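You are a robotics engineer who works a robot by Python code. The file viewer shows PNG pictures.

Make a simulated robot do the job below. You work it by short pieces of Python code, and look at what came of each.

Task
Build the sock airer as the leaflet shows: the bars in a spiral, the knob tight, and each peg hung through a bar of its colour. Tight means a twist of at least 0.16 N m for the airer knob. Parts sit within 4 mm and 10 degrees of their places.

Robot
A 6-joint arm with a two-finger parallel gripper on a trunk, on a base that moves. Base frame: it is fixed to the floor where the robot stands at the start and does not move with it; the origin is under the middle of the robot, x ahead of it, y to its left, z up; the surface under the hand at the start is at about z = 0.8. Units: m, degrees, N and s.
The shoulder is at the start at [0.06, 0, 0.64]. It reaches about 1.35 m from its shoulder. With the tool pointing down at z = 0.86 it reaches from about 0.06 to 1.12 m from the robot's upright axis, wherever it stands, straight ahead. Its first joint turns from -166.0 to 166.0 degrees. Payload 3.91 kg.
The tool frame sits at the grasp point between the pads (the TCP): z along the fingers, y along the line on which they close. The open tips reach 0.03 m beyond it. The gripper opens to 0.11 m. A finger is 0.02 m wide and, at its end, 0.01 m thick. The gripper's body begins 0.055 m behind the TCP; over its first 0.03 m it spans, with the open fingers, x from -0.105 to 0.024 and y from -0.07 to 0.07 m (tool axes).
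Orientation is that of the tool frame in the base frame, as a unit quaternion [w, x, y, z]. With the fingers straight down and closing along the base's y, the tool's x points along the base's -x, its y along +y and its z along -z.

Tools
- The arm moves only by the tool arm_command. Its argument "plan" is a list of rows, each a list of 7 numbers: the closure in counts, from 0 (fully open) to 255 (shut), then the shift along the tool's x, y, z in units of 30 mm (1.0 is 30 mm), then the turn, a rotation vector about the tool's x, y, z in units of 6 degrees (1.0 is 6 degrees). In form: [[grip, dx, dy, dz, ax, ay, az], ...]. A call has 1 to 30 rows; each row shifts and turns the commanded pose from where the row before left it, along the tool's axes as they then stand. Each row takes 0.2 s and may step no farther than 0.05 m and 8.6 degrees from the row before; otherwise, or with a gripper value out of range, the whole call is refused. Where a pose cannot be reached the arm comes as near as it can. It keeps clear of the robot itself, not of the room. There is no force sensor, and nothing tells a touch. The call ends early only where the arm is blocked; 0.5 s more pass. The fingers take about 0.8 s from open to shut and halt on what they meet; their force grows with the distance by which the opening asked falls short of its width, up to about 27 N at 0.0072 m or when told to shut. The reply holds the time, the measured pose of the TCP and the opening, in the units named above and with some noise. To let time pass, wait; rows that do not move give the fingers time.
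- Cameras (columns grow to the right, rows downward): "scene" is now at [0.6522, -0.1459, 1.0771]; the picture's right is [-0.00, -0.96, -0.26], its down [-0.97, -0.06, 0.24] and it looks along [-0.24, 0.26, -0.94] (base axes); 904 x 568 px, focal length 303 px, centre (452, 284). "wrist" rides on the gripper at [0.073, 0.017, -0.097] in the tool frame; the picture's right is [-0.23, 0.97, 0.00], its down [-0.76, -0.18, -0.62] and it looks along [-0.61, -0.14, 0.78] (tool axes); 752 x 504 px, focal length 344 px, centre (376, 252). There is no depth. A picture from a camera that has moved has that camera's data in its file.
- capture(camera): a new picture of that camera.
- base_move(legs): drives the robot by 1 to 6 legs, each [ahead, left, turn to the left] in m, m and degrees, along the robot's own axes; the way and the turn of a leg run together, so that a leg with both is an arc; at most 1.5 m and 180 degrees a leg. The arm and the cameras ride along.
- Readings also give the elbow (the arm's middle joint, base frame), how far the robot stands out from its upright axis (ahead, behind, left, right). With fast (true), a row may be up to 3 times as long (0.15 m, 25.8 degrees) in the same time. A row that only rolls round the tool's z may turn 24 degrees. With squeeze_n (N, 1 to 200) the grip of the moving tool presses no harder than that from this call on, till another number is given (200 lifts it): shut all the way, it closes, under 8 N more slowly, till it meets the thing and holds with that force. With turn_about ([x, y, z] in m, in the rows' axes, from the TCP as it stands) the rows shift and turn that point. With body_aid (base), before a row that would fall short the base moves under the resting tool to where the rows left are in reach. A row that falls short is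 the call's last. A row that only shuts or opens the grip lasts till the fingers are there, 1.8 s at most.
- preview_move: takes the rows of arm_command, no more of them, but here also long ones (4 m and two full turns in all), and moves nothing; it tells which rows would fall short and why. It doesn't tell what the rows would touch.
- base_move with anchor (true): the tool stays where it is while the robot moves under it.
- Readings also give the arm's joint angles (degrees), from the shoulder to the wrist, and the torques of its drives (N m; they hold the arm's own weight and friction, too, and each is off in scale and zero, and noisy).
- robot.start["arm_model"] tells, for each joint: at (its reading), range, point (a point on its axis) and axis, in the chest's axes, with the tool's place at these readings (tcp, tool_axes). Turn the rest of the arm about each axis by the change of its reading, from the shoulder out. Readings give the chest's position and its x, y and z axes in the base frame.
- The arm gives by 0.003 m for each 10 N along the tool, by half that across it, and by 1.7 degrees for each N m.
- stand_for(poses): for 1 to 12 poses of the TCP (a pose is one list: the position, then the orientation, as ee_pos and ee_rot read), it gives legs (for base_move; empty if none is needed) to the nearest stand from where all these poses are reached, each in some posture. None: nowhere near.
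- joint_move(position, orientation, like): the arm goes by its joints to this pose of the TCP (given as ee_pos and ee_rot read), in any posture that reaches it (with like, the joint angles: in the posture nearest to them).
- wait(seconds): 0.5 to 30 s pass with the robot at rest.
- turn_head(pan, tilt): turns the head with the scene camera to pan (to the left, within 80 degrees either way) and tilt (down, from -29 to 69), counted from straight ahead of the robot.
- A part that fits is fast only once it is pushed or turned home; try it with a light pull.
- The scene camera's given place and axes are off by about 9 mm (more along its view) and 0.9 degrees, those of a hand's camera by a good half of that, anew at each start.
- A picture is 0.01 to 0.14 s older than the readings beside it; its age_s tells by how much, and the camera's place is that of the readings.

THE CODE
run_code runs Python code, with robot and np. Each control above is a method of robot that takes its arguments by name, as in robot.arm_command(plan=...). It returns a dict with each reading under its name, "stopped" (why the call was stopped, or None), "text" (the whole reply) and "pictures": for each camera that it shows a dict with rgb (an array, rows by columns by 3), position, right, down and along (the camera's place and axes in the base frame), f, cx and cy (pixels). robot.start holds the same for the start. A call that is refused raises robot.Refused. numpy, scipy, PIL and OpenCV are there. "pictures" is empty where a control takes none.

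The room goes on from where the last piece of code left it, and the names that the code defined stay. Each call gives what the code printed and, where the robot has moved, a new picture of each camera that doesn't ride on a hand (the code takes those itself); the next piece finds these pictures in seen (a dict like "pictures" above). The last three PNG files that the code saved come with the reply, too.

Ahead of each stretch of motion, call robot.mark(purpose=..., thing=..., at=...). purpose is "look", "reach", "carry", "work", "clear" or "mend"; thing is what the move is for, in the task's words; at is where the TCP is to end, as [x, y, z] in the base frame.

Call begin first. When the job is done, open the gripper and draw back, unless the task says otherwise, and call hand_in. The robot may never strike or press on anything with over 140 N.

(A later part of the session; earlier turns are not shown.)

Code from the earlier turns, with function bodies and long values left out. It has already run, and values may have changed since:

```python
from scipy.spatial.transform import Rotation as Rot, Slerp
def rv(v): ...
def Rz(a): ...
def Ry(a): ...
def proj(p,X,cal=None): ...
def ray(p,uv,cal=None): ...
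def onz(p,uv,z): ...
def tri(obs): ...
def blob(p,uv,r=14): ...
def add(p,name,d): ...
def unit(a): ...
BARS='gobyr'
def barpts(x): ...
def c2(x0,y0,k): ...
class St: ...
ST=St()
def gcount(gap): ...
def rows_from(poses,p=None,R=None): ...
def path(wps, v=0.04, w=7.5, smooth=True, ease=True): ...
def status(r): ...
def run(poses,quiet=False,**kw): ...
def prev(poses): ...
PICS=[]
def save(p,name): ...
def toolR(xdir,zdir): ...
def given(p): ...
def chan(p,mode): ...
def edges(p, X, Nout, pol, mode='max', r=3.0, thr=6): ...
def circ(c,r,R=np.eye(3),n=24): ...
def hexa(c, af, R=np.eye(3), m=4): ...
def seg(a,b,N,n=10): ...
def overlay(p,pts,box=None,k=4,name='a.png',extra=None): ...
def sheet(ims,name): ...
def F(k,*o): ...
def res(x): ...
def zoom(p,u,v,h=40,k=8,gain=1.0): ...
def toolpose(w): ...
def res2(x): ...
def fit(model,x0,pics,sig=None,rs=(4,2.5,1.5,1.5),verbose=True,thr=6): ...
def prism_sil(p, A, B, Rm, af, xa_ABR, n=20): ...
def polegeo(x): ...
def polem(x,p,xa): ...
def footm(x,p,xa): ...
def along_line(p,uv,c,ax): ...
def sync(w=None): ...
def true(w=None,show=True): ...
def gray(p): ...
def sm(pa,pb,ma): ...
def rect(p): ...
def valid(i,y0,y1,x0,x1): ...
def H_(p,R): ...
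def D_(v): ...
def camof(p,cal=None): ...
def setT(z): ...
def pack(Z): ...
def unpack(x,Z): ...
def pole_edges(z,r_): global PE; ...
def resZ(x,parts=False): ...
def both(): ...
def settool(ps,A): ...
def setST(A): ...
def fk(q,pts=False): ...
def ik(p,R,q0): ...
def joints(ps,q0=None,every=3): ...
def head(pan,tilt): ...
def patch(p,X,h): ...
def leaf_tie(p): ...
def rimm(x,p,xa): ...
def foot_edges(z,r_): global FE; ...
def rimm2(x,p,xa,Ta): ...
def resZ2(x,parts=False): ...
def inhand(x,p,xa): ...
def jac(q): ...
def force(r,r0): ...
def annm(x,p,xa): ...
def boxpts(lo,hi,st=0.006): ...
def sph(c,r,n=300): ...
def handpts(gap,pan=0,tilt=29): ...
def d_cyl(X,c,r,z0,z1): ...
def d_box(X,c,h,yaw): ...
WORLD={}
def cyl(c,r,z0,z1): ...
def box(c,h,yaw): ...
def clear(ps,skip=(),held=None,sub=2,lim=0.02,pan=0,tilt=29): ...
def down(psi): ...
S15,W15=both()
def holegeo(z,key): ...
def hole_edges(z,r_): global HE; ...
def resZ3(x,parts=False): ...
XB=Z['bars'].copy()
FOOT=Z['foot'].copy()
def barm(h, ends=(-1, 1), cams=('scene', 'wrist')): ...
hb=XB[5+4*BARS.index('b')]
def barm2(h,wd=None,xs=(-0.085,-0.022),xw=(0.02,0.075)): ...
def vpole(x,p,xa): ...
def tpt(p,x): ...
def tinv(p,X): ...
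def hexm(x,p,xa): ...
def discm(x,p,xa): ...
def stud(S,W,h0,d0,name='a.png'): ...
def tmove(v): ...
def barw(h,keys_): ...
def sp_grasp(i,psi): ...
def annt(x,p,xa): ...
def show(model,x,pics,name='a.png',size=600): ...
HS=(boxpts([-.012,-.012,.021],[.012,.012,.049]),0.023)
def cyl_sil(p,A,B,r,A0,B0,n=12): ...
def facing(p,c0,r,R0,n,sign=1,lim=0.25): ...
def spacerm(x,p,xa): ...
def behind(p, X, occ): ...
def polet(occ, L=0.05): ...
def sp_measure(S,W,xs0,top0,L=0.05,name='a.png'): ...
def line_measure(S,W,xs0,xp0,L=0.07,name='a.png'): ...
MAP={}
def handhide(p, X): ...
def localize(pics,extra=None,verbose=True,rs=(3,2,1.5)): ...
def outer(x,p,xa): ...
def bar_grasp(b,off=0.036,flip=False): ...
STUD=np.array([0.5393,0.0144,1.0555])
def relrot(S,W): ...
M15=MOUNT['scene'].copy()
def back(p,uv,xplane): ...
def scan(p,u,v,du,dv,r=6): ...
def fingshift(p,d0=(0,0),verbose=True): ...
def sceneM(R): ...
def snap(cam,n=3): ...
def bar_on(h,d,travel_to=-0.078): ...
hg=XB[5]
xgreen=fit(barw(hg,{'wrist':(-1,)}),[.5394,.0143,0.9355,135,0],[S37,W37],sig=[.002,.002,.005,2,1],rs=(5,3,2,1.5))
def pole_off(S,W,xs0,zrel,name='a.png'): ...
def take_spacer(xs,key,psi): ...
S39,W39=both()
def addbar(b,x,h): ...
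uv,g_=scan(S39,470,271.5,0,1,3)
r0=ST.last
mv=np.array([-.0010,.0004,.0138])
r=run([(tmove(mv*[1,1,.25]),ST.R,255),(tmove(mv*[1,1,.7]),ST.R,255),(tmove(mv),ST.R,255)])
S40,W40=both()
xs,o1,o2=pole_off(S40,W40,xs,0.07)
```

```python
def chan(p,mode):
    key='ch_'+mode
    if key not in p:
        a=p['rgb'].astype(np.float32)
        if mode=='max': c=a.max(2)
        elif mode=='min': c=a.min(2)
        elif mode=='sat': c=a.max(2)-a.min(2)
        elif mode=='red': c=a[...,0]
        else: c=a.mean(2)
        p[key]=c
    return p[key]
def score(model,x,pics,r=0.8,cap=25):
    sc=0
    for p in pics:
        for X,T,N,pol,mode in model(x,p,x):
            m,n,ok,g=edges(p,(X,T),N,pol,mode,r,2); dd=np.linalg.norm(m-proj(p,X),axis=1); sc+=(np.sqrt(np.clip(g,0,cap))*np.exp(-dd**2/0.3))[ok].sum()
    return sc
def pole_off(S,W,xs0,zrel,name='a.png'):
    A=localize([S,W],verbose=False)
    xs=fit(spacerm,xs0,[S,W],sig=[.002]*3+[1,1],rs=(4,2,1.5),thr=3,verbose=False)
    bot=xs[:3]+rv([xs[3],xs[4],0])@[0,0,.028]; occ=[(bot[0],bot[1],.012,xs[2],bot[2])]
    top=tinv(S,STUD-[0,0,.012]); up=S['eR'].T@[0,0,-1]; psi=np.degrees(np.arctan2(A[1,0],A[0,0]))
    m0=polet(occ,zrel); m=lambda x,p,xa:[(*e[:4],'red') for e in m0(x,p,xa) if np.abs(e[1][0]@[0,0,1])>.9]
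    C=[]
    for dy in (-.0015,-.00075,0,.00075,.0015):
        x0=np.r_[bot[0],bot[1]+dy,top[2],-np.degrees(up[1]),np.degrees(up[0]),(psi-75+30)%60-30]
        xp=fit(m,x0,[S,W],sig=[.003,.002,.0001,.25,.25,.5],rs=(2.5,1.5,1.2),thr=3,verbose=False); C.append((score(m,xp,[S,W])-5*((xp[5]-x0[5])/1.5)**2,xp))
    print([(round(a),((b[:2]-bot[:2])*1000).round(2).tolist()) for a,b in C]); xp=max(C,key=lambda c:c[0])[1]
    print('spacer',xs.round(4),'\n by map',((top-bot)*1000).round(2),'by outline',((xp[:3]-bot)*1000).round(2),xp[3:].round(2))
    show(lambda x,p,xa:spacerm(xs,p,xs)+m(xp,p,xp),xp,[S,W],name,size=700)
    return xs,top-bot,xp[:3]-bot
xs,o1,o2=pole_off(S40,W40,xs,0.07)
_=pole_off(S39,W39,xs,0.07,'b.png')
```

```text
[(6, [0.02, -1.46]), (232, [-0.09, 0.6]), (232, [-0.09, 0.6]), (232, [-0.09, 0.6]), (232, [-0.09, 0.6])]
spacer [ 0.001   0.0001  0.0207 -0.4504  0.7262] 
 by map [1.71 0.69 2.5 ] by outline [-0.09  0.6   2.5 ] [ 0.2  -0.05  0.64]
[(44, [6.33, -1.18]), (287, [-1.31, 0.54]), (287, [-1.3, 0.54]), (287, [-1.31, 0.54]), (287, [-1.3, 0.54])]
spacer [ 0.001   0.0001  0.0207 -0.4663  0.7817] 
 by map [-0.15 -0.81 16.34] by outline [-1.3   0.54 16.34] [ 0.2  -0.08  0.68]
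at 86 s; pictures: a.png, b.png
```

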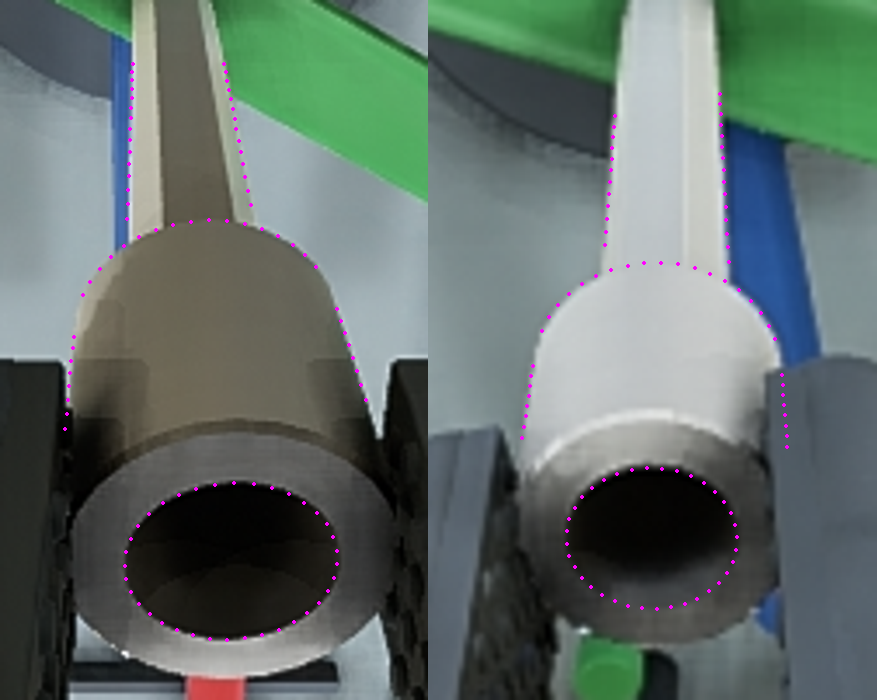

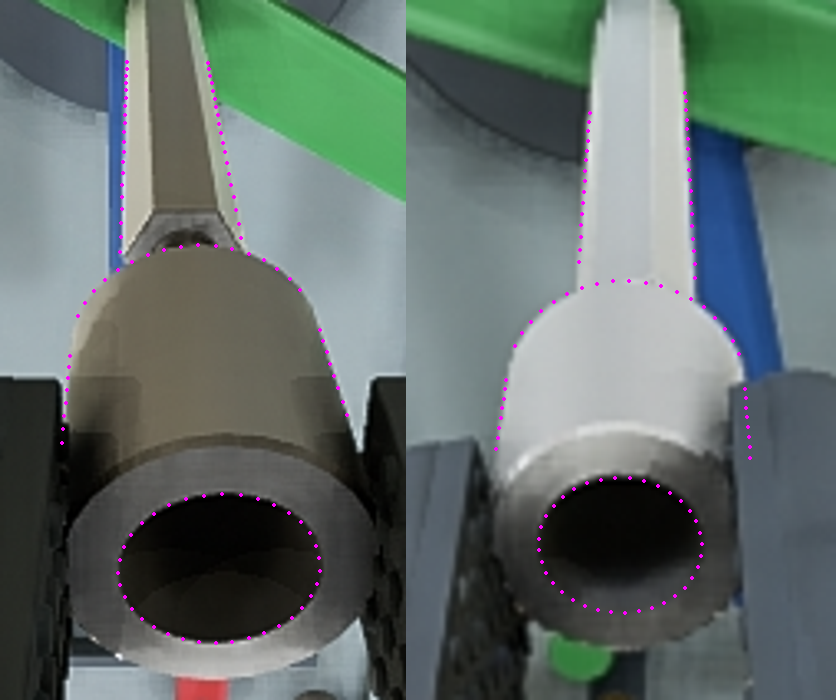

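```python
def spacer_on(o2,xs):
    r0=ST.last; c=o2*[.8,.8,0]; dz=o2[2]+0.003
    r=run([(tmove(c+[0,0,z_]),ST.R,255) for z_ in (.0005,dz*.45,dz*.75,dz)]); f=force(r,r0)
    S,W=both(); localize([S,W],verbose=False); x2=fit(spacerm,xs,[S,W],sig=[.002]*3+[1,1],rs=(3,2,1.5),thr=3,verbose=False)
    dep=x2[2]+.028-tinv(S,STUD-[0,0,.012])[2]; print('depth mm',round(dep*1000,1),'slip',((x2-xs)[:3]*1000).round(2))
    return (dep>0.0018 and f[2]>-3 and abs(x2[2]-xs[2])<.0004),x2[2]+.028-dep-.012
ok,zs=spacer_on(o2,xs); print(ok,zs)
if ok:
    r0=ST.last
    r=run(path([(ST.p+[0,0,-(zs+0.048)],ST.R,255,0.014)])); f=force(r,r0)
    if abs(f[2])<5:
        robot.mark(purpose='clear',thing='spacer',at=list(ST.p+[0,0,0.03]))
        r=run([(ST.p,ST.R,gcount(0.04))]); S41,W41=both(); save(W41,'a.png')
```

```text
t 87.7 pos [0.5389 0.0141 1.0888] err mm [-1.   1.  -1.4] err deg [0.   0.   0.14] gap 0.0214 stop None
   q [-1.6, -11.1, 0.0, 99.1, 0.1, 91.8, 106.4] tau [-0.96, -5.37, -0.02, -13.79, -0.09, -0.22, 0.01]
   push N [ 0.3  0.7 -0.6] dtau [-1.1   1.02  0.07  0.02  0.   -0.06]
depth mm 2.8 slip [ 0.   -0.01  0.  ]
True 0.033904567150172385
t 89.7 pos [0.5401 0.0141 1.0088] err mm [0.2 1.  0.5] err deg [0.   0.   0.14] gap 0.0214 stop None
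   q [-1.6, -11.4, 0.0, 107.9, 0.1, 83.4, 106.3] tau [-1.29, -6.21, 0.25, -13.89, -0.09, -0.18, 0.2]
   push N [-0.4  0.2  0.6] dtau [-0.33 -0.84 -0.1   0.    0.04  0.19]
t 90.3 pos [0.5401 0.0144 1.0087] err mm [0.2 1.3 0.4] err deg [0.09 0.07 0.14] gap 0.0396 stop None
   q [-1.6, -11.4, 0.0, 107.9, 0.1, 83.4, 106.4] tau [-0.6, -5.03, 0.01, -13.97, -0.05, 0.0, 0.22]
at 90 s; pictures: scene, a.png
```

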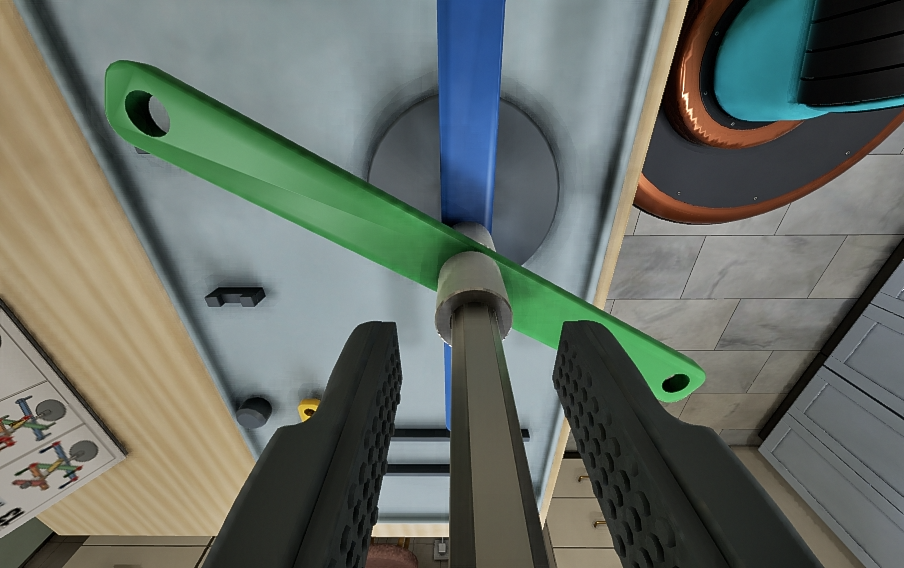

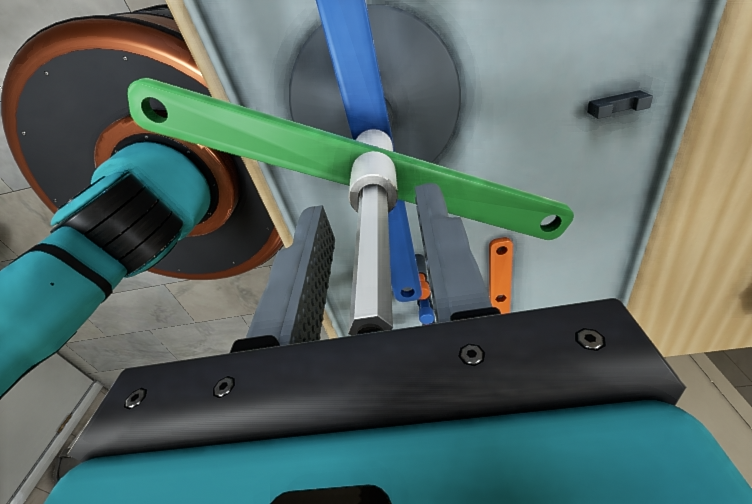

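```python
WORLD['stack']=cyl(FOOT,.012,.89,.964); WORLD['knob']=cyl([.816,.178],.018,.8,.827)
ST.p=ST.p+[-0.0003,0.001,-0.0002]
gb,Rb=bar_grasp('y')
ps=path([(tmove([.006,0,-.03]),ST.R,ST.g,0.02),(tmove([.04,.003,-.05]),ST.R,ST.g,0.03),(tmove([.13,.07,-.045]),Rb,ST.g),(gb+[-.015,-.015,0.07],Rb,gcount(.04)),(gb+[0,0,0.025],Rb,gcount(.038),0.02)])
clear(ps,lim=0.02)
robot.mark(purpose='reach',thing='yellow bar',at=list(gb))
r=run(ps)
S42,W42=both()
xb=fit(barm2(0,xs=(-0.06,-0.02)),[0.036,0,0.0484,0,0,0,.0121],[S42,W42],sig=[.003,.003,.003,.3,1,1,.0001],rs=(8,4,2,1.5)); show(barm2(0,xs=(-0.06,-0.02)),xb,[S42,W42],'b.png',size=500)
```

```text
clear 15 rows {('fing', 'pole'): (0.0123, 2), ('fing', 'stack'): (0.0199, 0), ('body', 'pole'): (0.0109, 0), ('fing', 'bary'): (0.0195, 14)}
t 94.6 pos [0.7617 0.2376 0.8749] err mm [0.  0.9 0.2] err deg [-0.32  0.04  0.24] gap 0.0384 stop None
   q [-18.8, 15.2, 0.0, 92.0, -0.3, 72.8, 123.6] tau [-0.04, -24.7, -0.01, -13.32, 0.03, 0.08, 0.12]
  x [0.03631, 0.00041, 0.04767, -0.66772, 1.06732, 0.389, 0.01222] 
  sd [3e-05, 2e-05, 5e-05, 0.50816, 0.12433, 0.0269, 3e-05] 
  n,mad [(76, 0.11), (76, 0.1)]
at 95 s; pictures: scene, b.png
```

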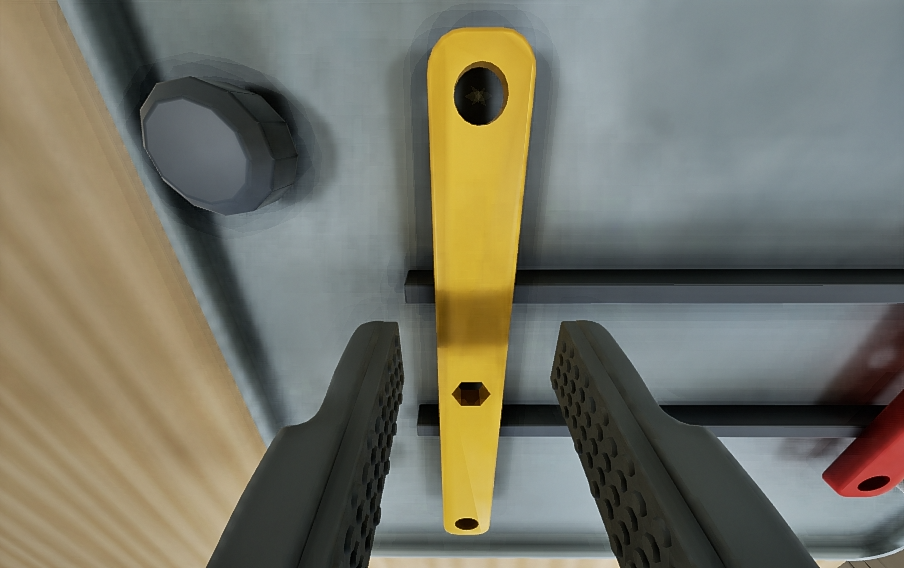

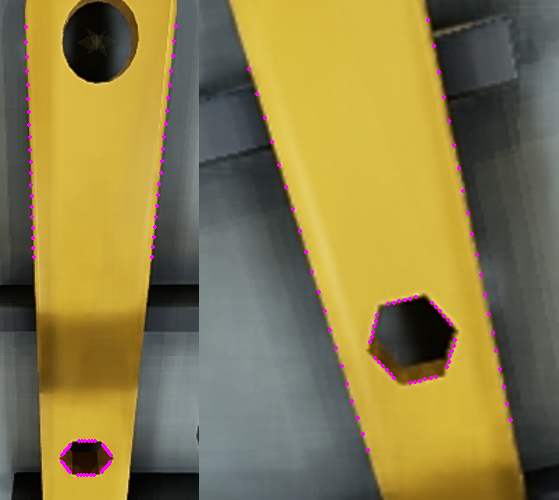

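```python
def barm3(h):
    def m(x,p,xa):
        A=p['tool']@H_(x[:3],rv(x[3:6])); R=A[:3,:3]; c=A[:3,3]
        out=[(*hexa(c,0.0124,R,m=6),1,'max')]
        s0,s1=(max(-0.12,-h),-0.058) if p['cam']=='scene' else (-0.016,min(0.04,h))
        for sg in (1,-1):
            o=c+R[:,1]*sg*0.0121+R[:,2]*0.0015
            if s1>s0: out.append((*seg(o+R[:,0]*s0,o+R[:,0]*s1,R[:,1]*sg,20),-1,'sat'))
        if p['cam']=='scene' or h<0.1: out.append((*circ(c-R[:,0]*h,0.0058,R,n=24),1,'sat'))
        return out
    return m
def take_bar(b,xb,psi,off=0.036,mid=None):
    h=XB[5+4*BARS.index(b)]
    mv=xb[:3]-[off,0,0.0234]
    r=run(path([(tmove(mv*[1,1,.55]),ST.R,ST.g,0.014),(tmove(mv),ST.R,ST.g,0.008)]),quiet=True)
    r=run([(ST.p,ST.R,255)])
    for k in 'CLR': MAP.pop(b+k,None)
    WORLD.pop('bar'+b)
    Rp=down(psi); tg=STUD-Rp@np.array([off,0,0.0314+0.005]); sl=Slerp([0,1],Rot.from_matrix([ST.R,Rp]))
    HB=(boxpts([off-h-.012,-.012,.0234],[off+h+.012,.012,.0314]),0.023)
    ps=path([(ST.p+[0,0,0.03],ST.R,255,0.015),(np.r_[ST.p[:2]*0.75+tg[:2]*0.25,1.03],sl(.3).as_matrix(),255),(np.r_[ST.p[:2]*0.45+tg[:2]*0.55,1.112],sl(.6).as_matrix(),255),(tg+[0,0,0.018],Rp,255,0.03),(tg,Rp,255,0.012)])
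    c=clear(ps,held=HB,lim=0.02); Q=joints(ps)
    assert min([v[0] for k,v in c.items() if k[1] not in('tray',)]+[1])>0.003
    r=run(ps); S,W=both(); A=localize([S,W])
    xb=fit(barm3(h),[off,0,0.0234,0,0,0.2],[S,W],sig=[.003,.003,.003,.2,1,1],rs=(6,3,2,1.5))
    print('stud - hole',(tinv(S,STUD)-xb[:3])*1000,'bar yaw',np.degrees(np.arctan2(*(A[:3,:3]@rv(xb[3:6])[:,0])[[1,0]])),'predicted px',proj(W,STUD))
    u_,v_=proj(W,tpt(W,xb[:3])); sheet([zoom(W,u_,v_,h=24,k=15)],'b.png'); save(W,'a.png'); return S,W,xb
robot.mark(purpose='carry',thing='yellow bar',at=list(STUD-down(15)@np.array([0.036,0,-0.06])))
S43,W43,xb=take_bar('y',xb,15.2)
```

```text
t 96.6 pos [0.7614 0.2367 0.8502] err mm [-0.7 -0.2 -0.2] err deg [ 0.16 -0.02  0.24] gap 0.0228 stop None
   q [-18.6, 15.6, 0.0, 93.9, 0.0, 70.2, 123.3] tau [-0.03, -25.33, 0.63, -13.59, 0.11, -0.06, 0.08]
clear 18 rows {('fing', 'tray'): (0.0177, 0), ('held', 'tray'): (0.0163, 0), ('held', 'pole'): (0.004, 17)}
min [-19. -14.   0.  87.  -0.  70. 123.] max [ -0.  16.   0. 102.   0.  94. 165.] end [ -0. -14.   0. 102.   0.  93. 165.] maxstep [2. 3. 0. 2. 0. 3. 4.]
t 101.3 pos [0.5032 0.0016 1.0925] err mm [-1.4 -3.4  0.6] err deg [-0.33 -0.16  0.31] gap 0.0228 stop None
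   q [-0.5, -14.4, 0.0, 101.7, -0.3, 92.6, 165.0] tau [-0.29, -3.45, -0.13, -13.29, 0.2, -0.14, 0.23]
loc mm [ 0.04 -0.72  0.59] deg [ 0.12 -0.14  0.06] sd [0.73 0.38 0.22] mad px 0.18 [('s', 'oC', 18), ('s', 'oL', 16), ('s', 'oR', 16), ('s', 'rC', 18), ('s', 'rL', 16), ('s', 'rR', 16), ('s', 's3', 16), ('s', 'rim', 16), ('w', 'oC', 7), ('w', 'oR', 6), ('w', 'rim', 14)]
  x [0.03661, 0.00038, 0.02334, -1.07547, 0.31785, 0.49966] 
  sd [3e-05, 3e-05, 3e-05, 0.3306, 0.05196, 0.02163] 
  n,mad [(81, 0.25), (94, 0.25)]
stud - hole [ 1.6067 -2.5295 13.019 ] bar yaw 14.96202668128969 predicted px [345.6349 128.0975]
at 101 s; pictures: scene, b.png, a.png
```

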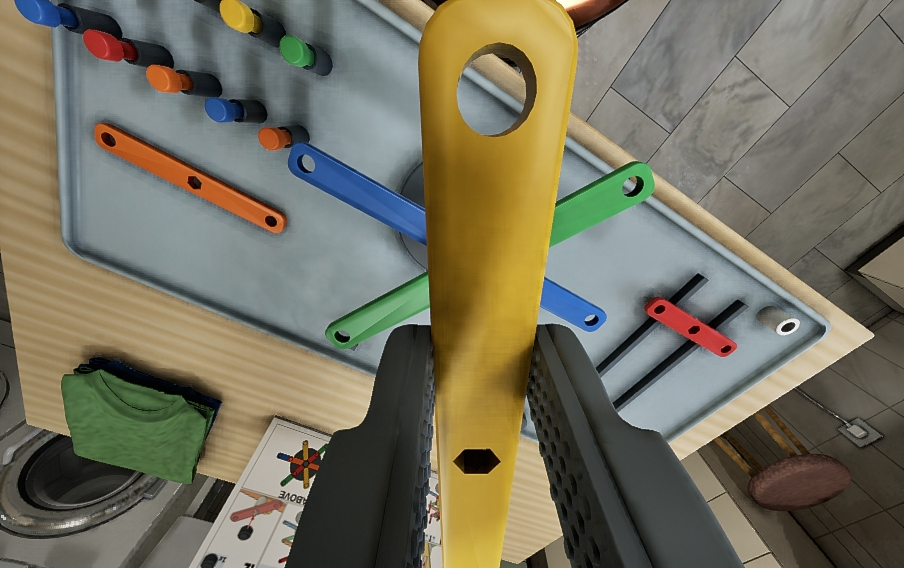

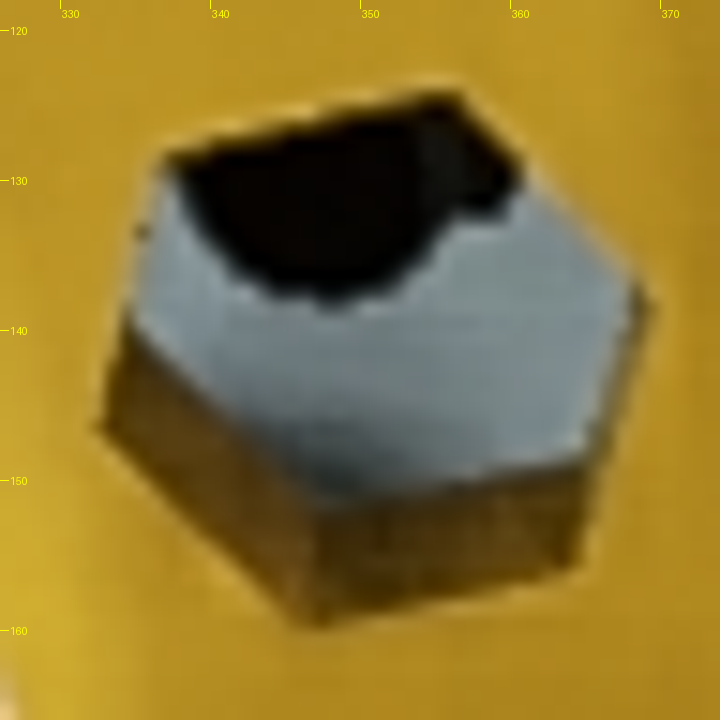

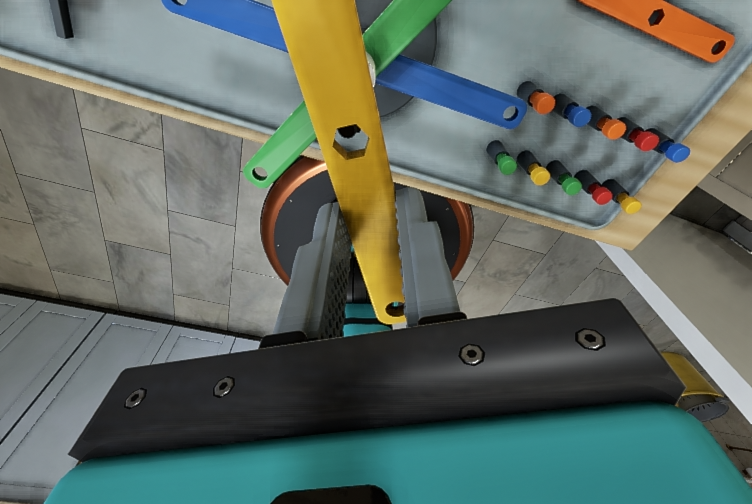

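```python
fingshift(S43,(S43['M'][:2,3]-M15[:2,3])); print(S43['M'][:2,3]-M15[:2,3])
def bar_down(S,W,xb,uv,k=0.85):
    o=tinv(W,onz(W,uv,STUD[2]))-xb[:3]; print('seen',o*1000); r0=ST.last
    mv=np.r_[o[:2]*k,o[2]+0.0007]
    r=run([(tmove(mv*[1,1,.25]),ST.R,255),(tmove(mv*[1,1,.7]),ST.R,255),(tmove(mv),ST.R,255)]); force(r,r0)
    S,W=both(); return stud(S,W,xb[:3],xb[:3]+[0,0,-.0007])
h,d=bar_down(S43,W43,xb,(347.6,130.7))
```

```text
cam shift mm [-1.03  0.45 -0.36] n 12 mad 0.129 psi 16
[-0.0012  0.0004]
seen [ 0.4225 -2.0434 13.0224]
t 102.5 pos [0.5033 0.005  1.0783] err mm [-1.2 -1.7  0.1] err deg [-0.33 -0.16  0.31] gap 0.0228 stop None
   q [-0.9, -14.6, 0.0, 103.2, -0.3, 91.2, 165.4] tau [0.1, -3.32, -0.43, -13.18, 0.04, -0.15, 0.24]
   push N [ 0.1 -0.8 -0.2] dtau [ 0.39  0.13  0.11 -0.16 -0.01  0.01]
  x [0.03655, 0.00097, 0.02172, 0.00306] 
  sd [6e-05, 4e-05, 5e-05, 3e-05] 
  n,mad [(22, 0.13), (18, 0.44)]
hole [0.0366 0.0002 0.0234] stud-hole mm [-0.04  0.75 -1.68]
at 103 s; pictures: scene, a.png
```

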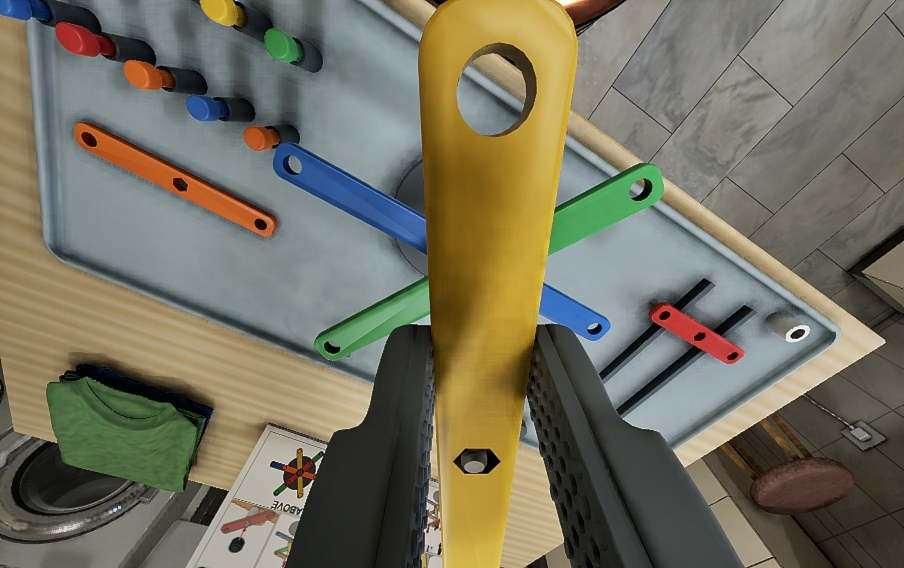

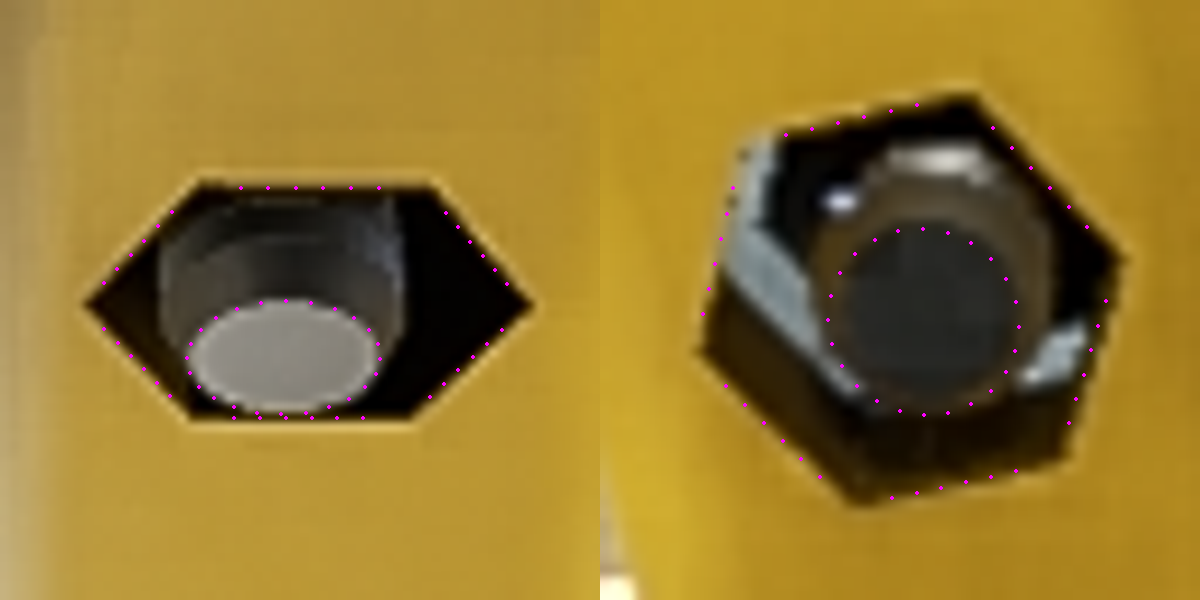

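```python
def bar_fine(h,d):
    for it in range(3):
        o=d-h
        if np.hypot(o[0],o[1])<0.00035 : break
        dz=max(0.0028+o[2],0.0002)*0.8
        run([(tmove([o[0]*.85,o[1]*.85,dz]),ST.R,255)]); S,W=both(); h,d=stud(S,W,h,h+[0,0,o[2]-dz])
    return h,d
def bar_on(h,d):
    r0=ST.last; c=(d-h)*[.6,.6,0]; dz=0.007-(h[2]-d[2])
    r=run([(tmove(c+[0,0,z_*dz]),ST.R,255) for z_ in (.35,.7,1)]); f=force(r,r0)
    S,W=both(); h2,d2=stud(S,W,h,h+[0,0,-.007])
    ok=(h2[2]-d2[2])>0.0058 and abs(h2[2]-h[2])<0.0005
    print('on',ok); return ok,h2,d2
h,d=bar_fine(h,d); ok,h,d=bar_on(h,d)
if ok:
    r0=ST.last; travel=(STUD[2]-0.9712)-(h[2]-d[2])-0.0012; print(travel)
    r=run(path([(ST.p+[0,0,-travel],ST.R,255,0.013)])); f=force(r,r0)
    if abs(f[2])<5:
        robot.mark(purpose='clear',thing='yellow bar',at=list(ST.p+[0,0,0.03]))
        r=run([(ST.p,ST.R,gcount(0.04))]); S44,W44=both(); save(W44,'c.png')
        localize([S44,W44]); hy=XB[5+4*3]
        xyel=fit(barw(hy,{'wrist':(-1,),'scene':(-1,)}),[.5394,.0143,0.9712,15,0],[S44,W44],sig=[.002,.002,.005,2,1],rs=(5,3,2,1.5))
```

```text
t 103.1 pos [0.5046 0.006  1.0775] err mm [ 0.  -0.1  0.2] err deg [-0.33 -0.16  0.31] gap 0.0228 stop None
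   q [-0.8, -14.6, 0.0, 103.3, -0.3, 91.1, 165.4] tau [-0.38, -3.09, 0.28, -12.82, 0.1, -0.07, 0.09]
  x [0.03663, 0.00081, 0.02064, 0.00312] 
  sd [5e-05, 5e-05, 5e-05, 4e-05] 
  n,mad [(23, 0.3), (22, 0.3)]
hole [0.0366 0.0002 0.0234] stud-hole mm [ 0.06  0.58 -2.79]
t 103.3 pos [0.5046 0.0059 1.0774] err mm [-0.2  0.3  0.3] err deg [-0.33 -0.16  0.31] gap 0.0228 stop None
   q [-0.8, -14.6, 0.0, 103.4, -0.3, 91.1, 165.4] tau [-1.04, -4.21, 0.27, -14.01, -0.01, -0.19, 0.05]
  x [0.03661, 0.00055, 0.02046, 0.00302] 
  sd [5e-05, 4e-05, 4e-05, 3e-05] 
  n,mad [(23, 0.15), (19, 0.33)]
hole [0.0366 0.0002 0.0234] stud-hole mm [ 0.03  0.32 -2.96]
t 104.5 pos [0.5045 0.0053 1.0718] err mm [-0.3 -0.2 -1.3] err deg [-0.33 -0.16  0.31] gap 0.0228 stop None
   q [-0.7, -14.6, 0.0, 103.8, -0.3, 90.6, 165.3] tau [0.17, -3.52, 0.01, -13.44, 0.05, -0.08, -0.01]
   push N [-0.4 -0.4 -1.2] dtau [ 1.21  0.69  0.57  0.06  0.11 -0.06]
  x [0.0369, 0.00032, 0.01647, 0.00291] 
  sd [3e-05, 4e-05, 4e-05, 3e-05] 
  n,mad [(20, 0.5), (24, 0.07)]
hole [0.0365 0.0002 0.0234] stud-hole mm [ 0.37  0.1  -6.92]
on True
0.07618034218081102
t 106.5 pos [0.504  0.0041 0.9968] err mm [-0.8 -1.4 -0.1] err deg [-0.33 -0.16  0.31] gap 0.0228 stop None
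   q [-0.7, -14.8, 0.0, 111.9, -0.2, 82.7, 165.3] tau [-0.3, -3.05, 0.66, -13.74, -0.15, 0.05, 0.02]
   push N [-0.3 -0.5  0.2] dtau [-0.47  0.47 -0.3  -0.2   0.13  0.03]
t 107.0 pos [0.504  0.0038 0.9968] err mm [-0.8 -1.7 -0.1] err deg [-0.21 -0.14  0.31] gap 0.0401 stop None
   q [-0.7, -14.8, 0.0, 111.9, -0.2, 82.7, 165.2] tau [-0.79, -2.57, 0.87, -13.61, -0.21, 0.04, 0.22]
loc mm [-0.4  -0.42  0.17] deg [ 0.02 -0.09  0.05] sd [0.35 0.19 0.16] mad px 0.15 [('s', 'oC', 18), ('s', 'oL', 16), ('s', 'rC', 18), ('s', 'rL', 16), ('s', 'rR', 16), ('s', 's3', 16), ('s', 'rim', 17), ('w', 'oC', 6), ('w', 'rim', 17)]
  x [0.53893, 0.0141, 0.97093, 15.12301, 0.72561] 
  sd [4e-05, 2e-05, 0.00011, 0.01692, 0.08727] 
  n,mad [(89, 0.2), (83, 0.49)]
at 107 s; pictures: scene, a.png, c.png
```

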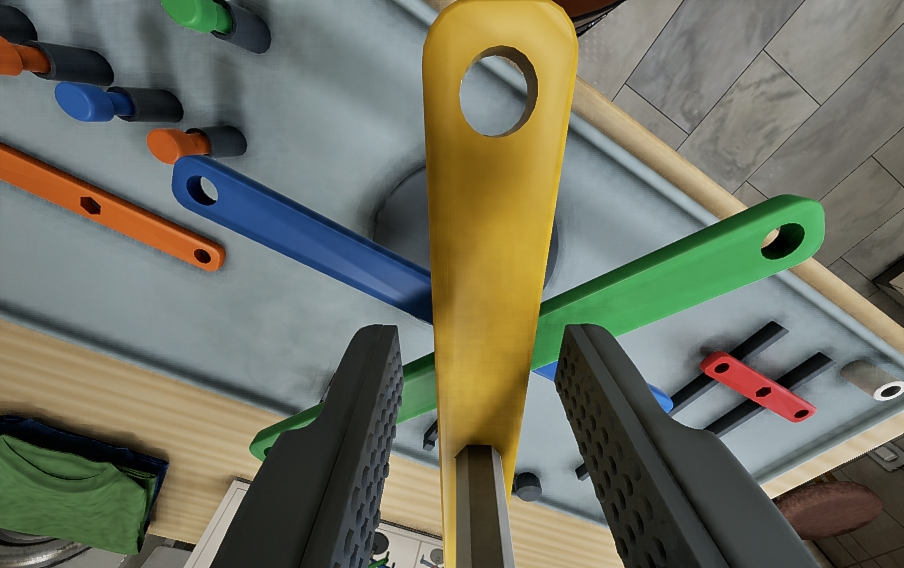

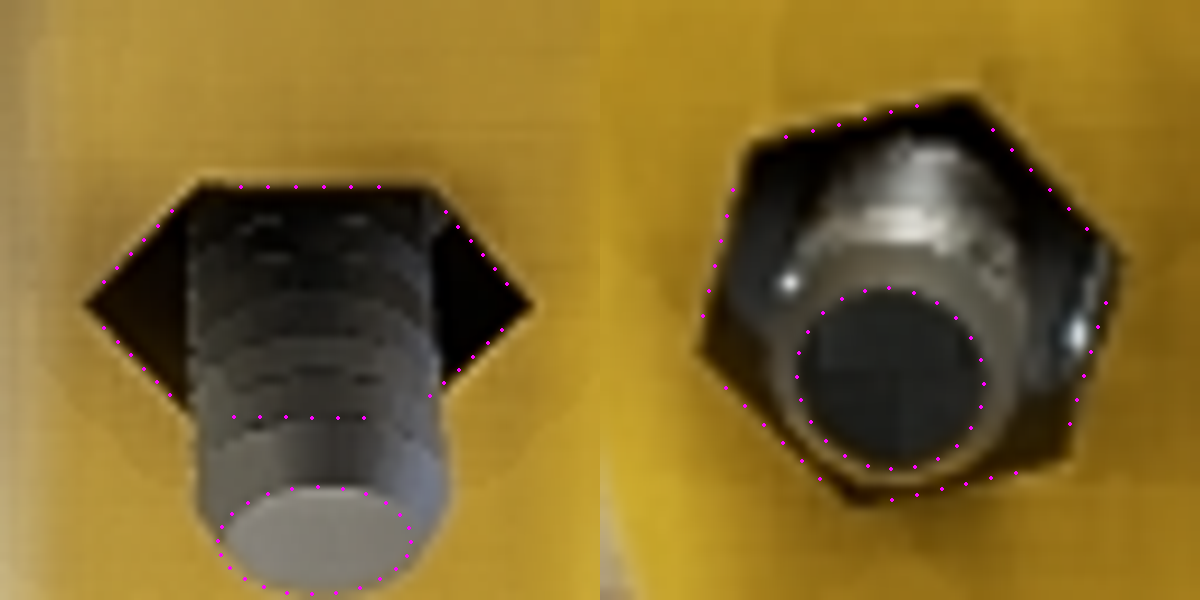

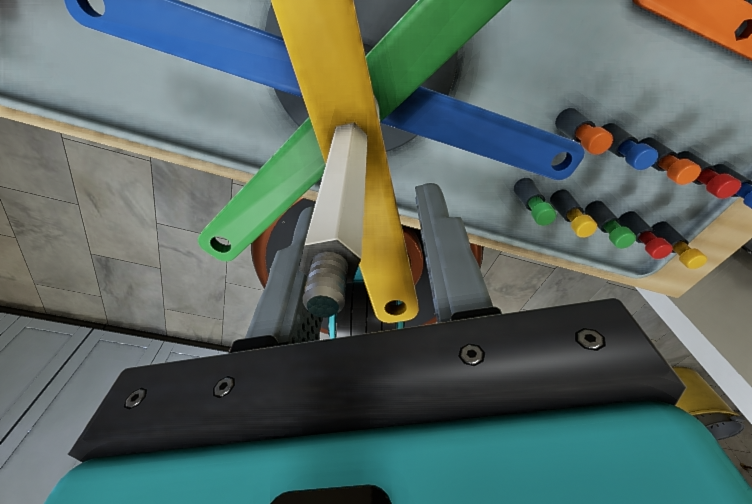

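```python
WORLD['bary']=box([FOOT[0],FOOT[1],0.967],[.107,.012,.004],15)
ST.p=ST.p+[-0.0008,-0.0012,-0.0001]; ST.R=rv([-.2,-.1,.3])@ST.R
def goto_spacer(i,psi,wps):
    g,Rs=sp_grasp(i,psi)
    ps=path(wps+[(g+[0,0,0.05],Rs,gcount(.04)),(g+[0,0,0.02],Rs,gcount(.04),0.018)]); c=clear(ps,lim=0.02); joints(ps)
    assert min([v[0] for v in c.values()]+[1])>0.004
    robot.mark(purpose='reach',thing='spacer',at=list(g))
    run(ps); S,W=both()
    xs=fit(annt,[0,0,0.041],[S,W],sig=[.004]*3,rs=(8,4,2,1.5)); show(annt,xs,[S,W],size=400); return xs
xs=goto_spacer(3,75,[(tmove([-.004,0,-.03]),ST.R,ST.g,0.02),(ST.p+[-.005,.10,.04],down(25),ST.g),(np.array([.54,.33,.95]),down(65),ST.g)])
```

```text
clear 16 rows {('fing', 'bary'): (0.0075, 0), ('body', 'pole'): (0.0061, 0), ('fing', 'pole'): (0.0117, 2), ('fing', 's3'): (0.013, 15)}
min [-39. -15.   0. 102.  -0.  70. 144.] max [ -0.   6.   0. 112.   0.  87. 168.] end [-39.   6.   0. 103.  -0.  70. 144.] maxstep [5. 3. 0. 2. 0. 2. 4.]
t 111.1 pos [0.558  0.4107 0.876 ] err mm [0.2 1.7 0.9] err deg [ 0.07 -0.09 -0.27] gap 0.0401 stop None
   q [-39.5, 6.3, 0.0, 103.4, 0.0, 70.0, 144.7] tau [0.51, -18.18, -0.28, -12.76, -0.08, 0.11, 0.09]
  x [-0.00129, -1e-05, 0.04149] 
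  sd [4e-05, 3e-05, 7e-05] 
  n,mad [(45, 0.58), (52, 0.37)]
at 111 s; pictures: scene, a.png
```

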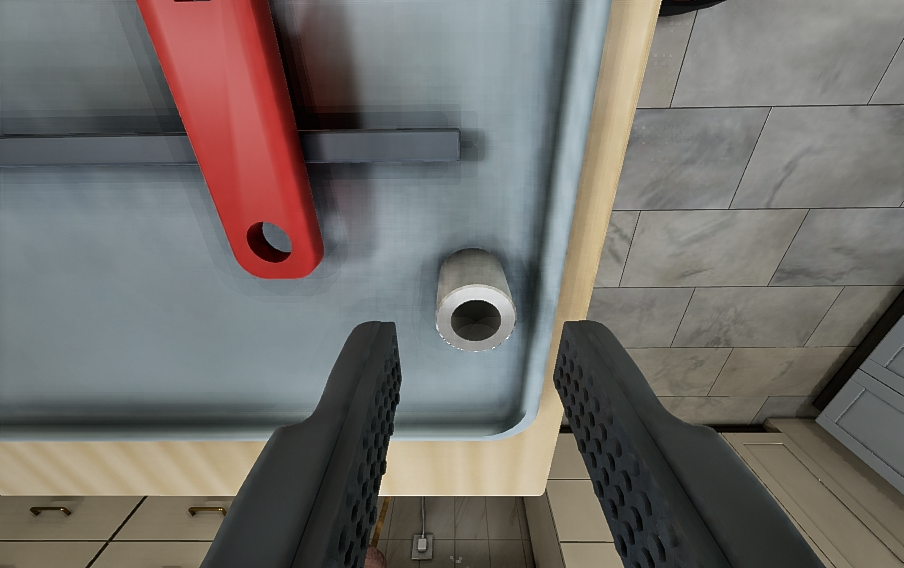

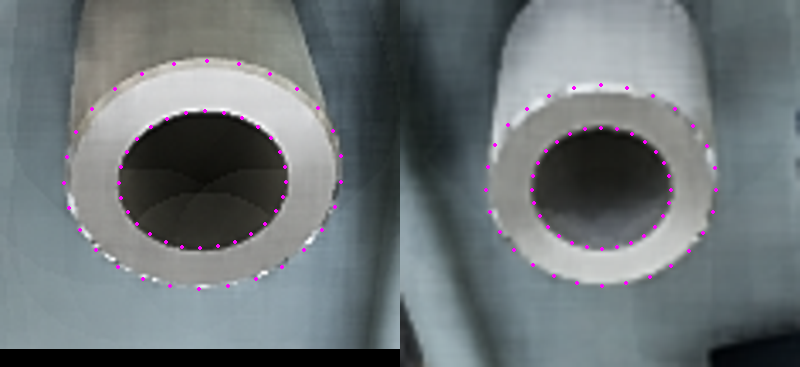

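```python
S45=PICS[-2]; uu=unit(75)
L=[]
for p,uv in ((S15,scan(S15,420,510,0,1,4)[0]),(S45,scan(S45,300,440,0,1,4)[0]),(S42,scan(S42,520,556,0,1,4)[0])):
    print(uv,[round(onz(p,uv,z_)@uu,4) for z_ in (.81,.815,.82,.825,.83)])
sheet([zoom(S45,300,430,h=25,k=8),zoom(S15,420,505,h=25,k=8)],'a.png')
```

```text
[420.     509.1529] [np.float64(0.633), np.float64(0.6221), np.float64(0.6112), np.float64(0.6004), np.float64(0.5895)]
[300.     443.0738] [np.float64(0.6341), np.float64(0.6266), np.float64(0.619), np.float64(0.6115), np.float64(0.604)]
[520.     556.5936] [np.float64(0.6415), np.float64(0.6276), np.float64(0.6137), np.float64(0.5999), np.float64(0.586)]
at 111 s; pictures: a.png
```

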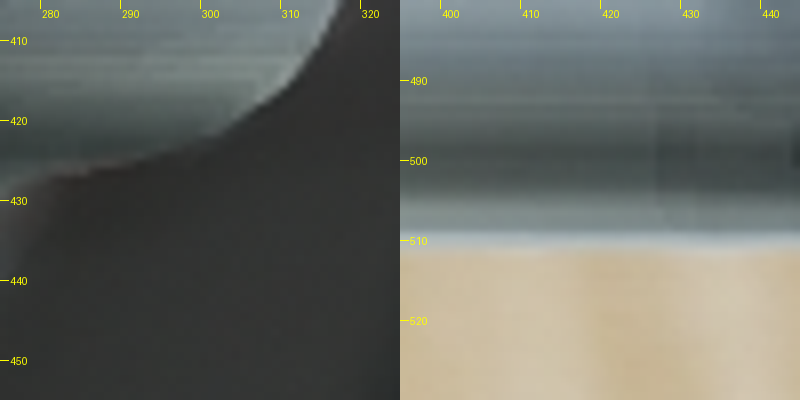

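```python
robot.mark(purpose='carry',thing='spacer',at=list(STUD+[0,0,-0.035]))
r=take_spacer(xs,'s3',75)
S46,W46=both(); xs,o1,o2=pole_off(S46,W46,np.array([0,0,.021,0,0]),0.055)
```

```text
t 113.3 pos [0.5594 0.4083 0.8541] err mm [ 2.   0.5 -0.5] err deg [ 0.    0.   -0.27] gap 0.0225 stop None
   q [-39.3, 6.8, 0.0, 105.0, 0.0, 68.0, 144.5] tau [-0.68, -17.71, 0.08, -12.72, -0.03, -0.06, 0.16]
clear 18 rows {('held', 'tray'): (0.0041, 0), ('held', 'pole'): (0.004, 17)}
t 118.1 pos [0.5386 0.0138 1.1089] err mm [-0.7 -0.6 -0.6] err deg [ 0.07 -0.09 -0.27] gap 0.0225 stop None
   q [-1.7, -10.8, 0.0, 96.7, 0.1, 94.0, 106.9] tau [-0.94, -6.16, 0.76, -13.29, -0.14, -0.09, 0.24]
[(204, [-0.43, 0.09]), (227, [0.13, 0.19]), (227, [0.13, 0.2]), (228, [0.18, 0.2]), (145, [4.14, 1.43])]
spacer [ 0.0004  0.0001  0.0212 -0.2905  0.793 ] 
 by map [ 1.41  0.52 16.51] by outline [ 0.18  0.2  16.51] [ 0.22 -0.16  0.24]
at 118 s; pictures: scene, a.png
```

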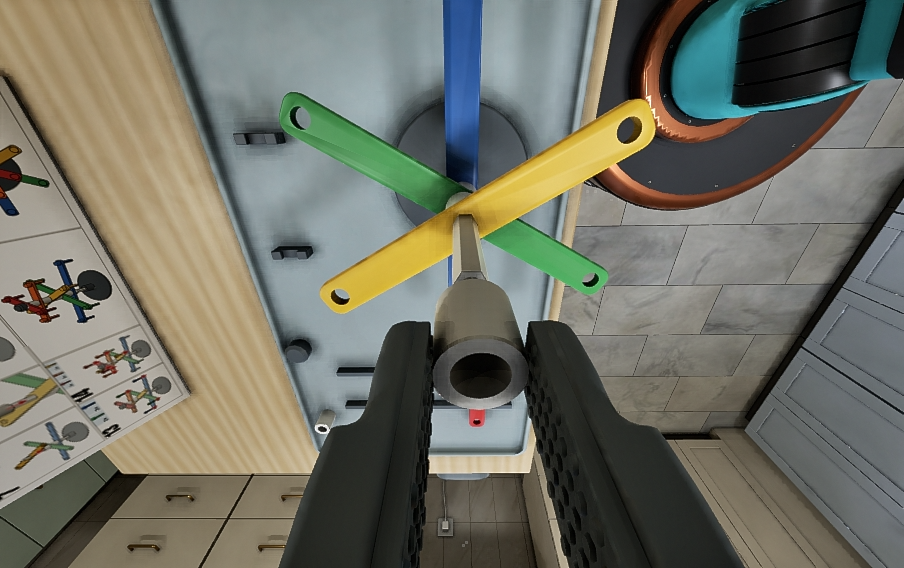

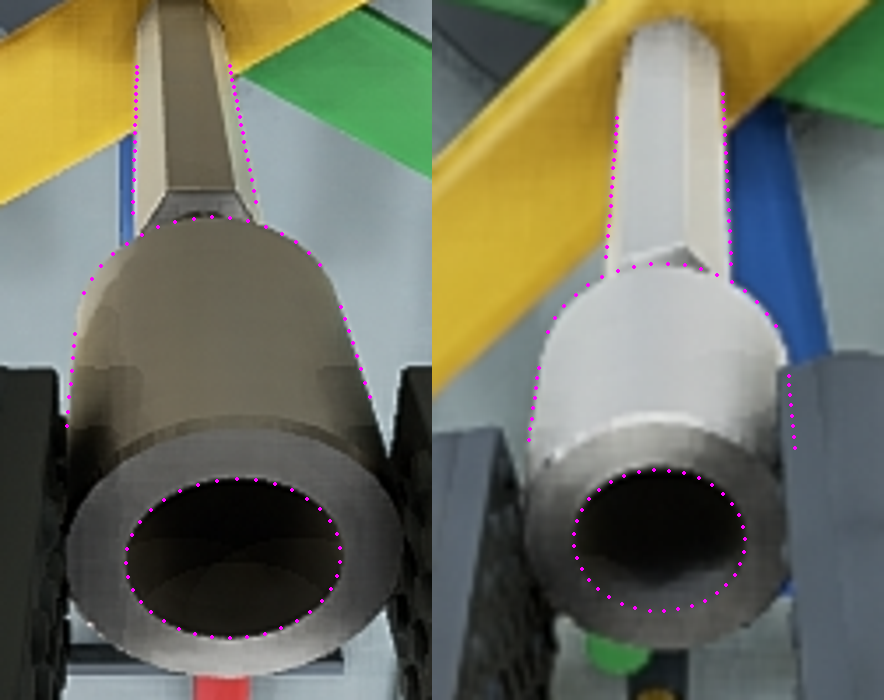

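```python
def spacer_finish(xs,o2,seat,L):
    r0=ST.last; mv=np.r_[o2[:2]*.8,o2[2]-.0022]
    r=run([(tmove(mv*[1,1,.25]),ST.R,255),(tmove(mv*[1,1,.7]),ST.R,255),(tmove(mv),ST.R,255)]); force(r,r0)
    S,W=both(); xs,o1,o2=pole_off(S,W,xs,L)
    if np.hypot(*o2[:2])>0.0012: print('too far off'); return xs,o2,False
    ok,zs=spacer_on(o2,xs); print(ok,zs)
    if not ok: return xs,o2,False
    r0=ST.last; travel=STUD[2]-(xs[2]+.028-zs)-seat-0.001; print('travel',travel)
    r=run(path([(ST.p+[0,0,-travel],ST.R,255,0.013)])); f=force(r,r0)
    if abs(f[2])>5: return xs,o2,False
    robot.mark(purpose='clear',thing='spacer',at=list(ST.p+[0,0,0.03]))
    run([(ST.p,ST.R,gcount(0.04))]); return xs,o2,True
xs,o2,ok=spacer_finish(xs,o2,0.9712,0.055)
S47,W47=both(); save(W47,'b.png')
```

```text
t 119.2 pos [0.5396 0.0145 1.0948] err mm [ 0.1  0.  -0.4] err deg [ 0.09  0.07 -0.27] gap 0.0225 stop None
   q [-1.7, -11.0, 0.0, 98.4, 0.1, 92.5, 106.9] tau [-0.54, -5.97, -0.19, -13.39, -0.13, -0.08, 0.08]
   push N [ 0.1 -0.2  0. ] dtau [ 0.4   0.19 -0.1   0.01  0.01 -0.16]
[(141, [-0.86, 0.23]), (141, [-0.87, 0.22]), (141, [-0.87, 0.22]), (138, [-0.63, 0.25]), (98, [2.0, 1.77])]
spacer [ 0.0004  0.0001  0.0212 -0.3295  0.7749] 
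 by map [-0.62 -0.73  1.89] by outline [-0.87  0.22  1.89] [ 0.7  -0.09  0.03]
t 120.1 pos [0.5412 0.0129 1.0929] err mm [ 1.7 -0.9  2.6] err deg [ 0.09  0.07 -0.27] gap 0.0225 stop None
   q [-1.6, -10.9, 0.0, 98.6, 0.1, 92.2, 106.8] tau [-0.62, -3.07, -0.12, -12.82, -0.11, -0.26, 0.22]
   push N [ 1.5  0.2 -2.2] dtau [-0.08  2.9   0.57  0.02 -0.18  0.14]
depth mm 1.4 slip [-0.02 -0.   -0.01]
False 0.03578554991033035
at 120 s; pictures: scene, a.png, b.png
```

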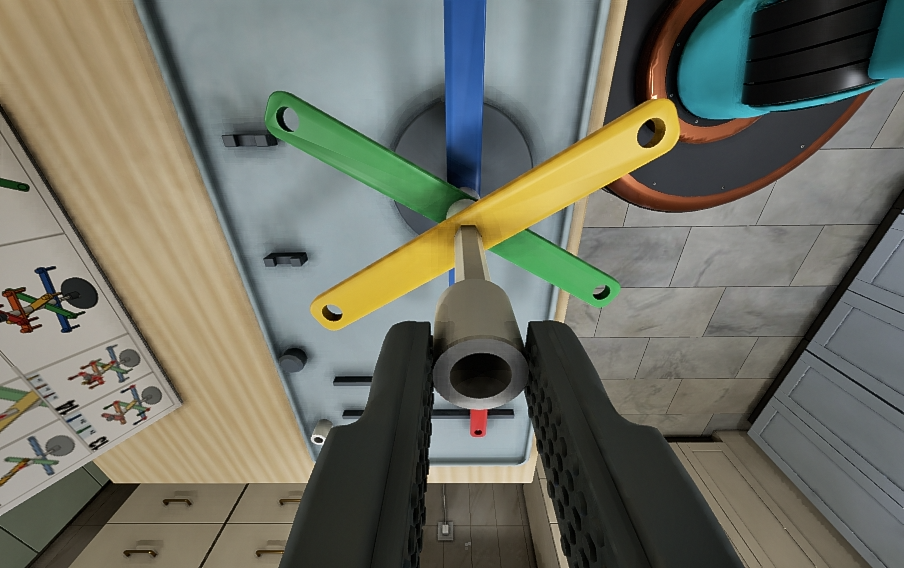

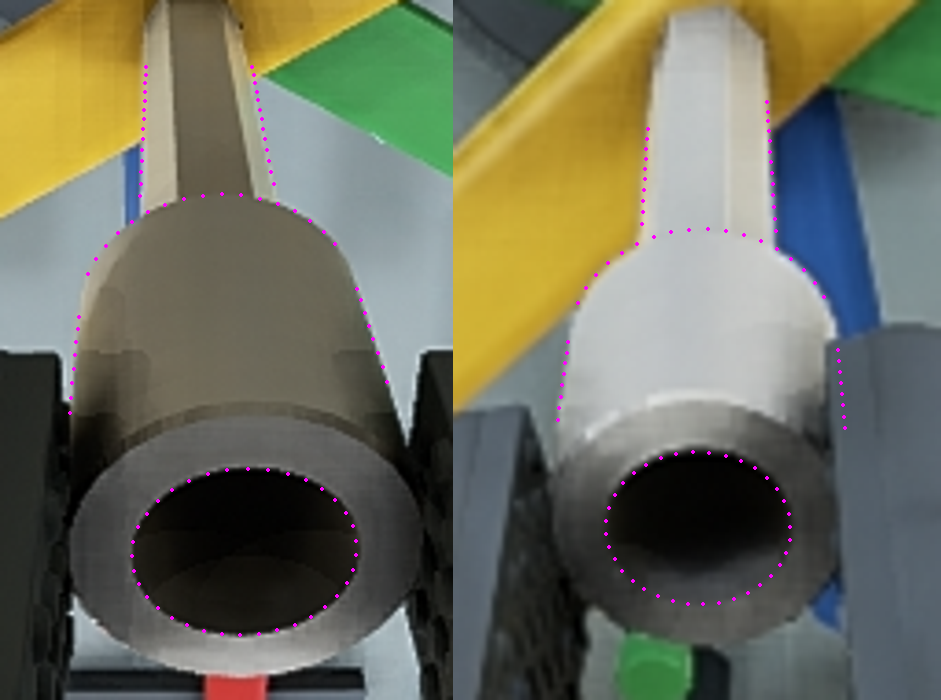

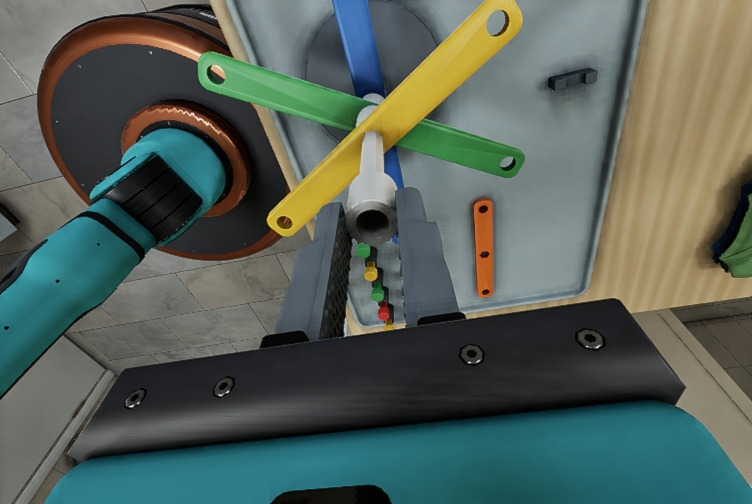

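```python
xs,o1,o2=pole_off(S47,W47,xs,0.055)
Sm,Wm=PICS[-6],PICS[-5]
sheet([zoom(p,468,240,h=50,k=6) for p in (S46,Sm,S47)],'b.png')
sheet([zoom(p,374,152,h=30,k=10) for p in (W46,Wm,W47)],'c.png')
```

```text
[(143, [0.02, -0.76]), (139, [-0.0, -0.77]), (125, [0.85, -0.83]), (78, [1.87, 0.8]), (78, [1.83, 0.84])]
spacer [ 0.0004  0.0001  0.0211 -0.339   0.7796] 
 by map [ 1.98 -1.31 -1.22] by outline [ 0.02 -0.76 -1.22] [ 0.51 -0.06  0.4 ]
at 120 s; pictures: a.png, b.png, c.png
```

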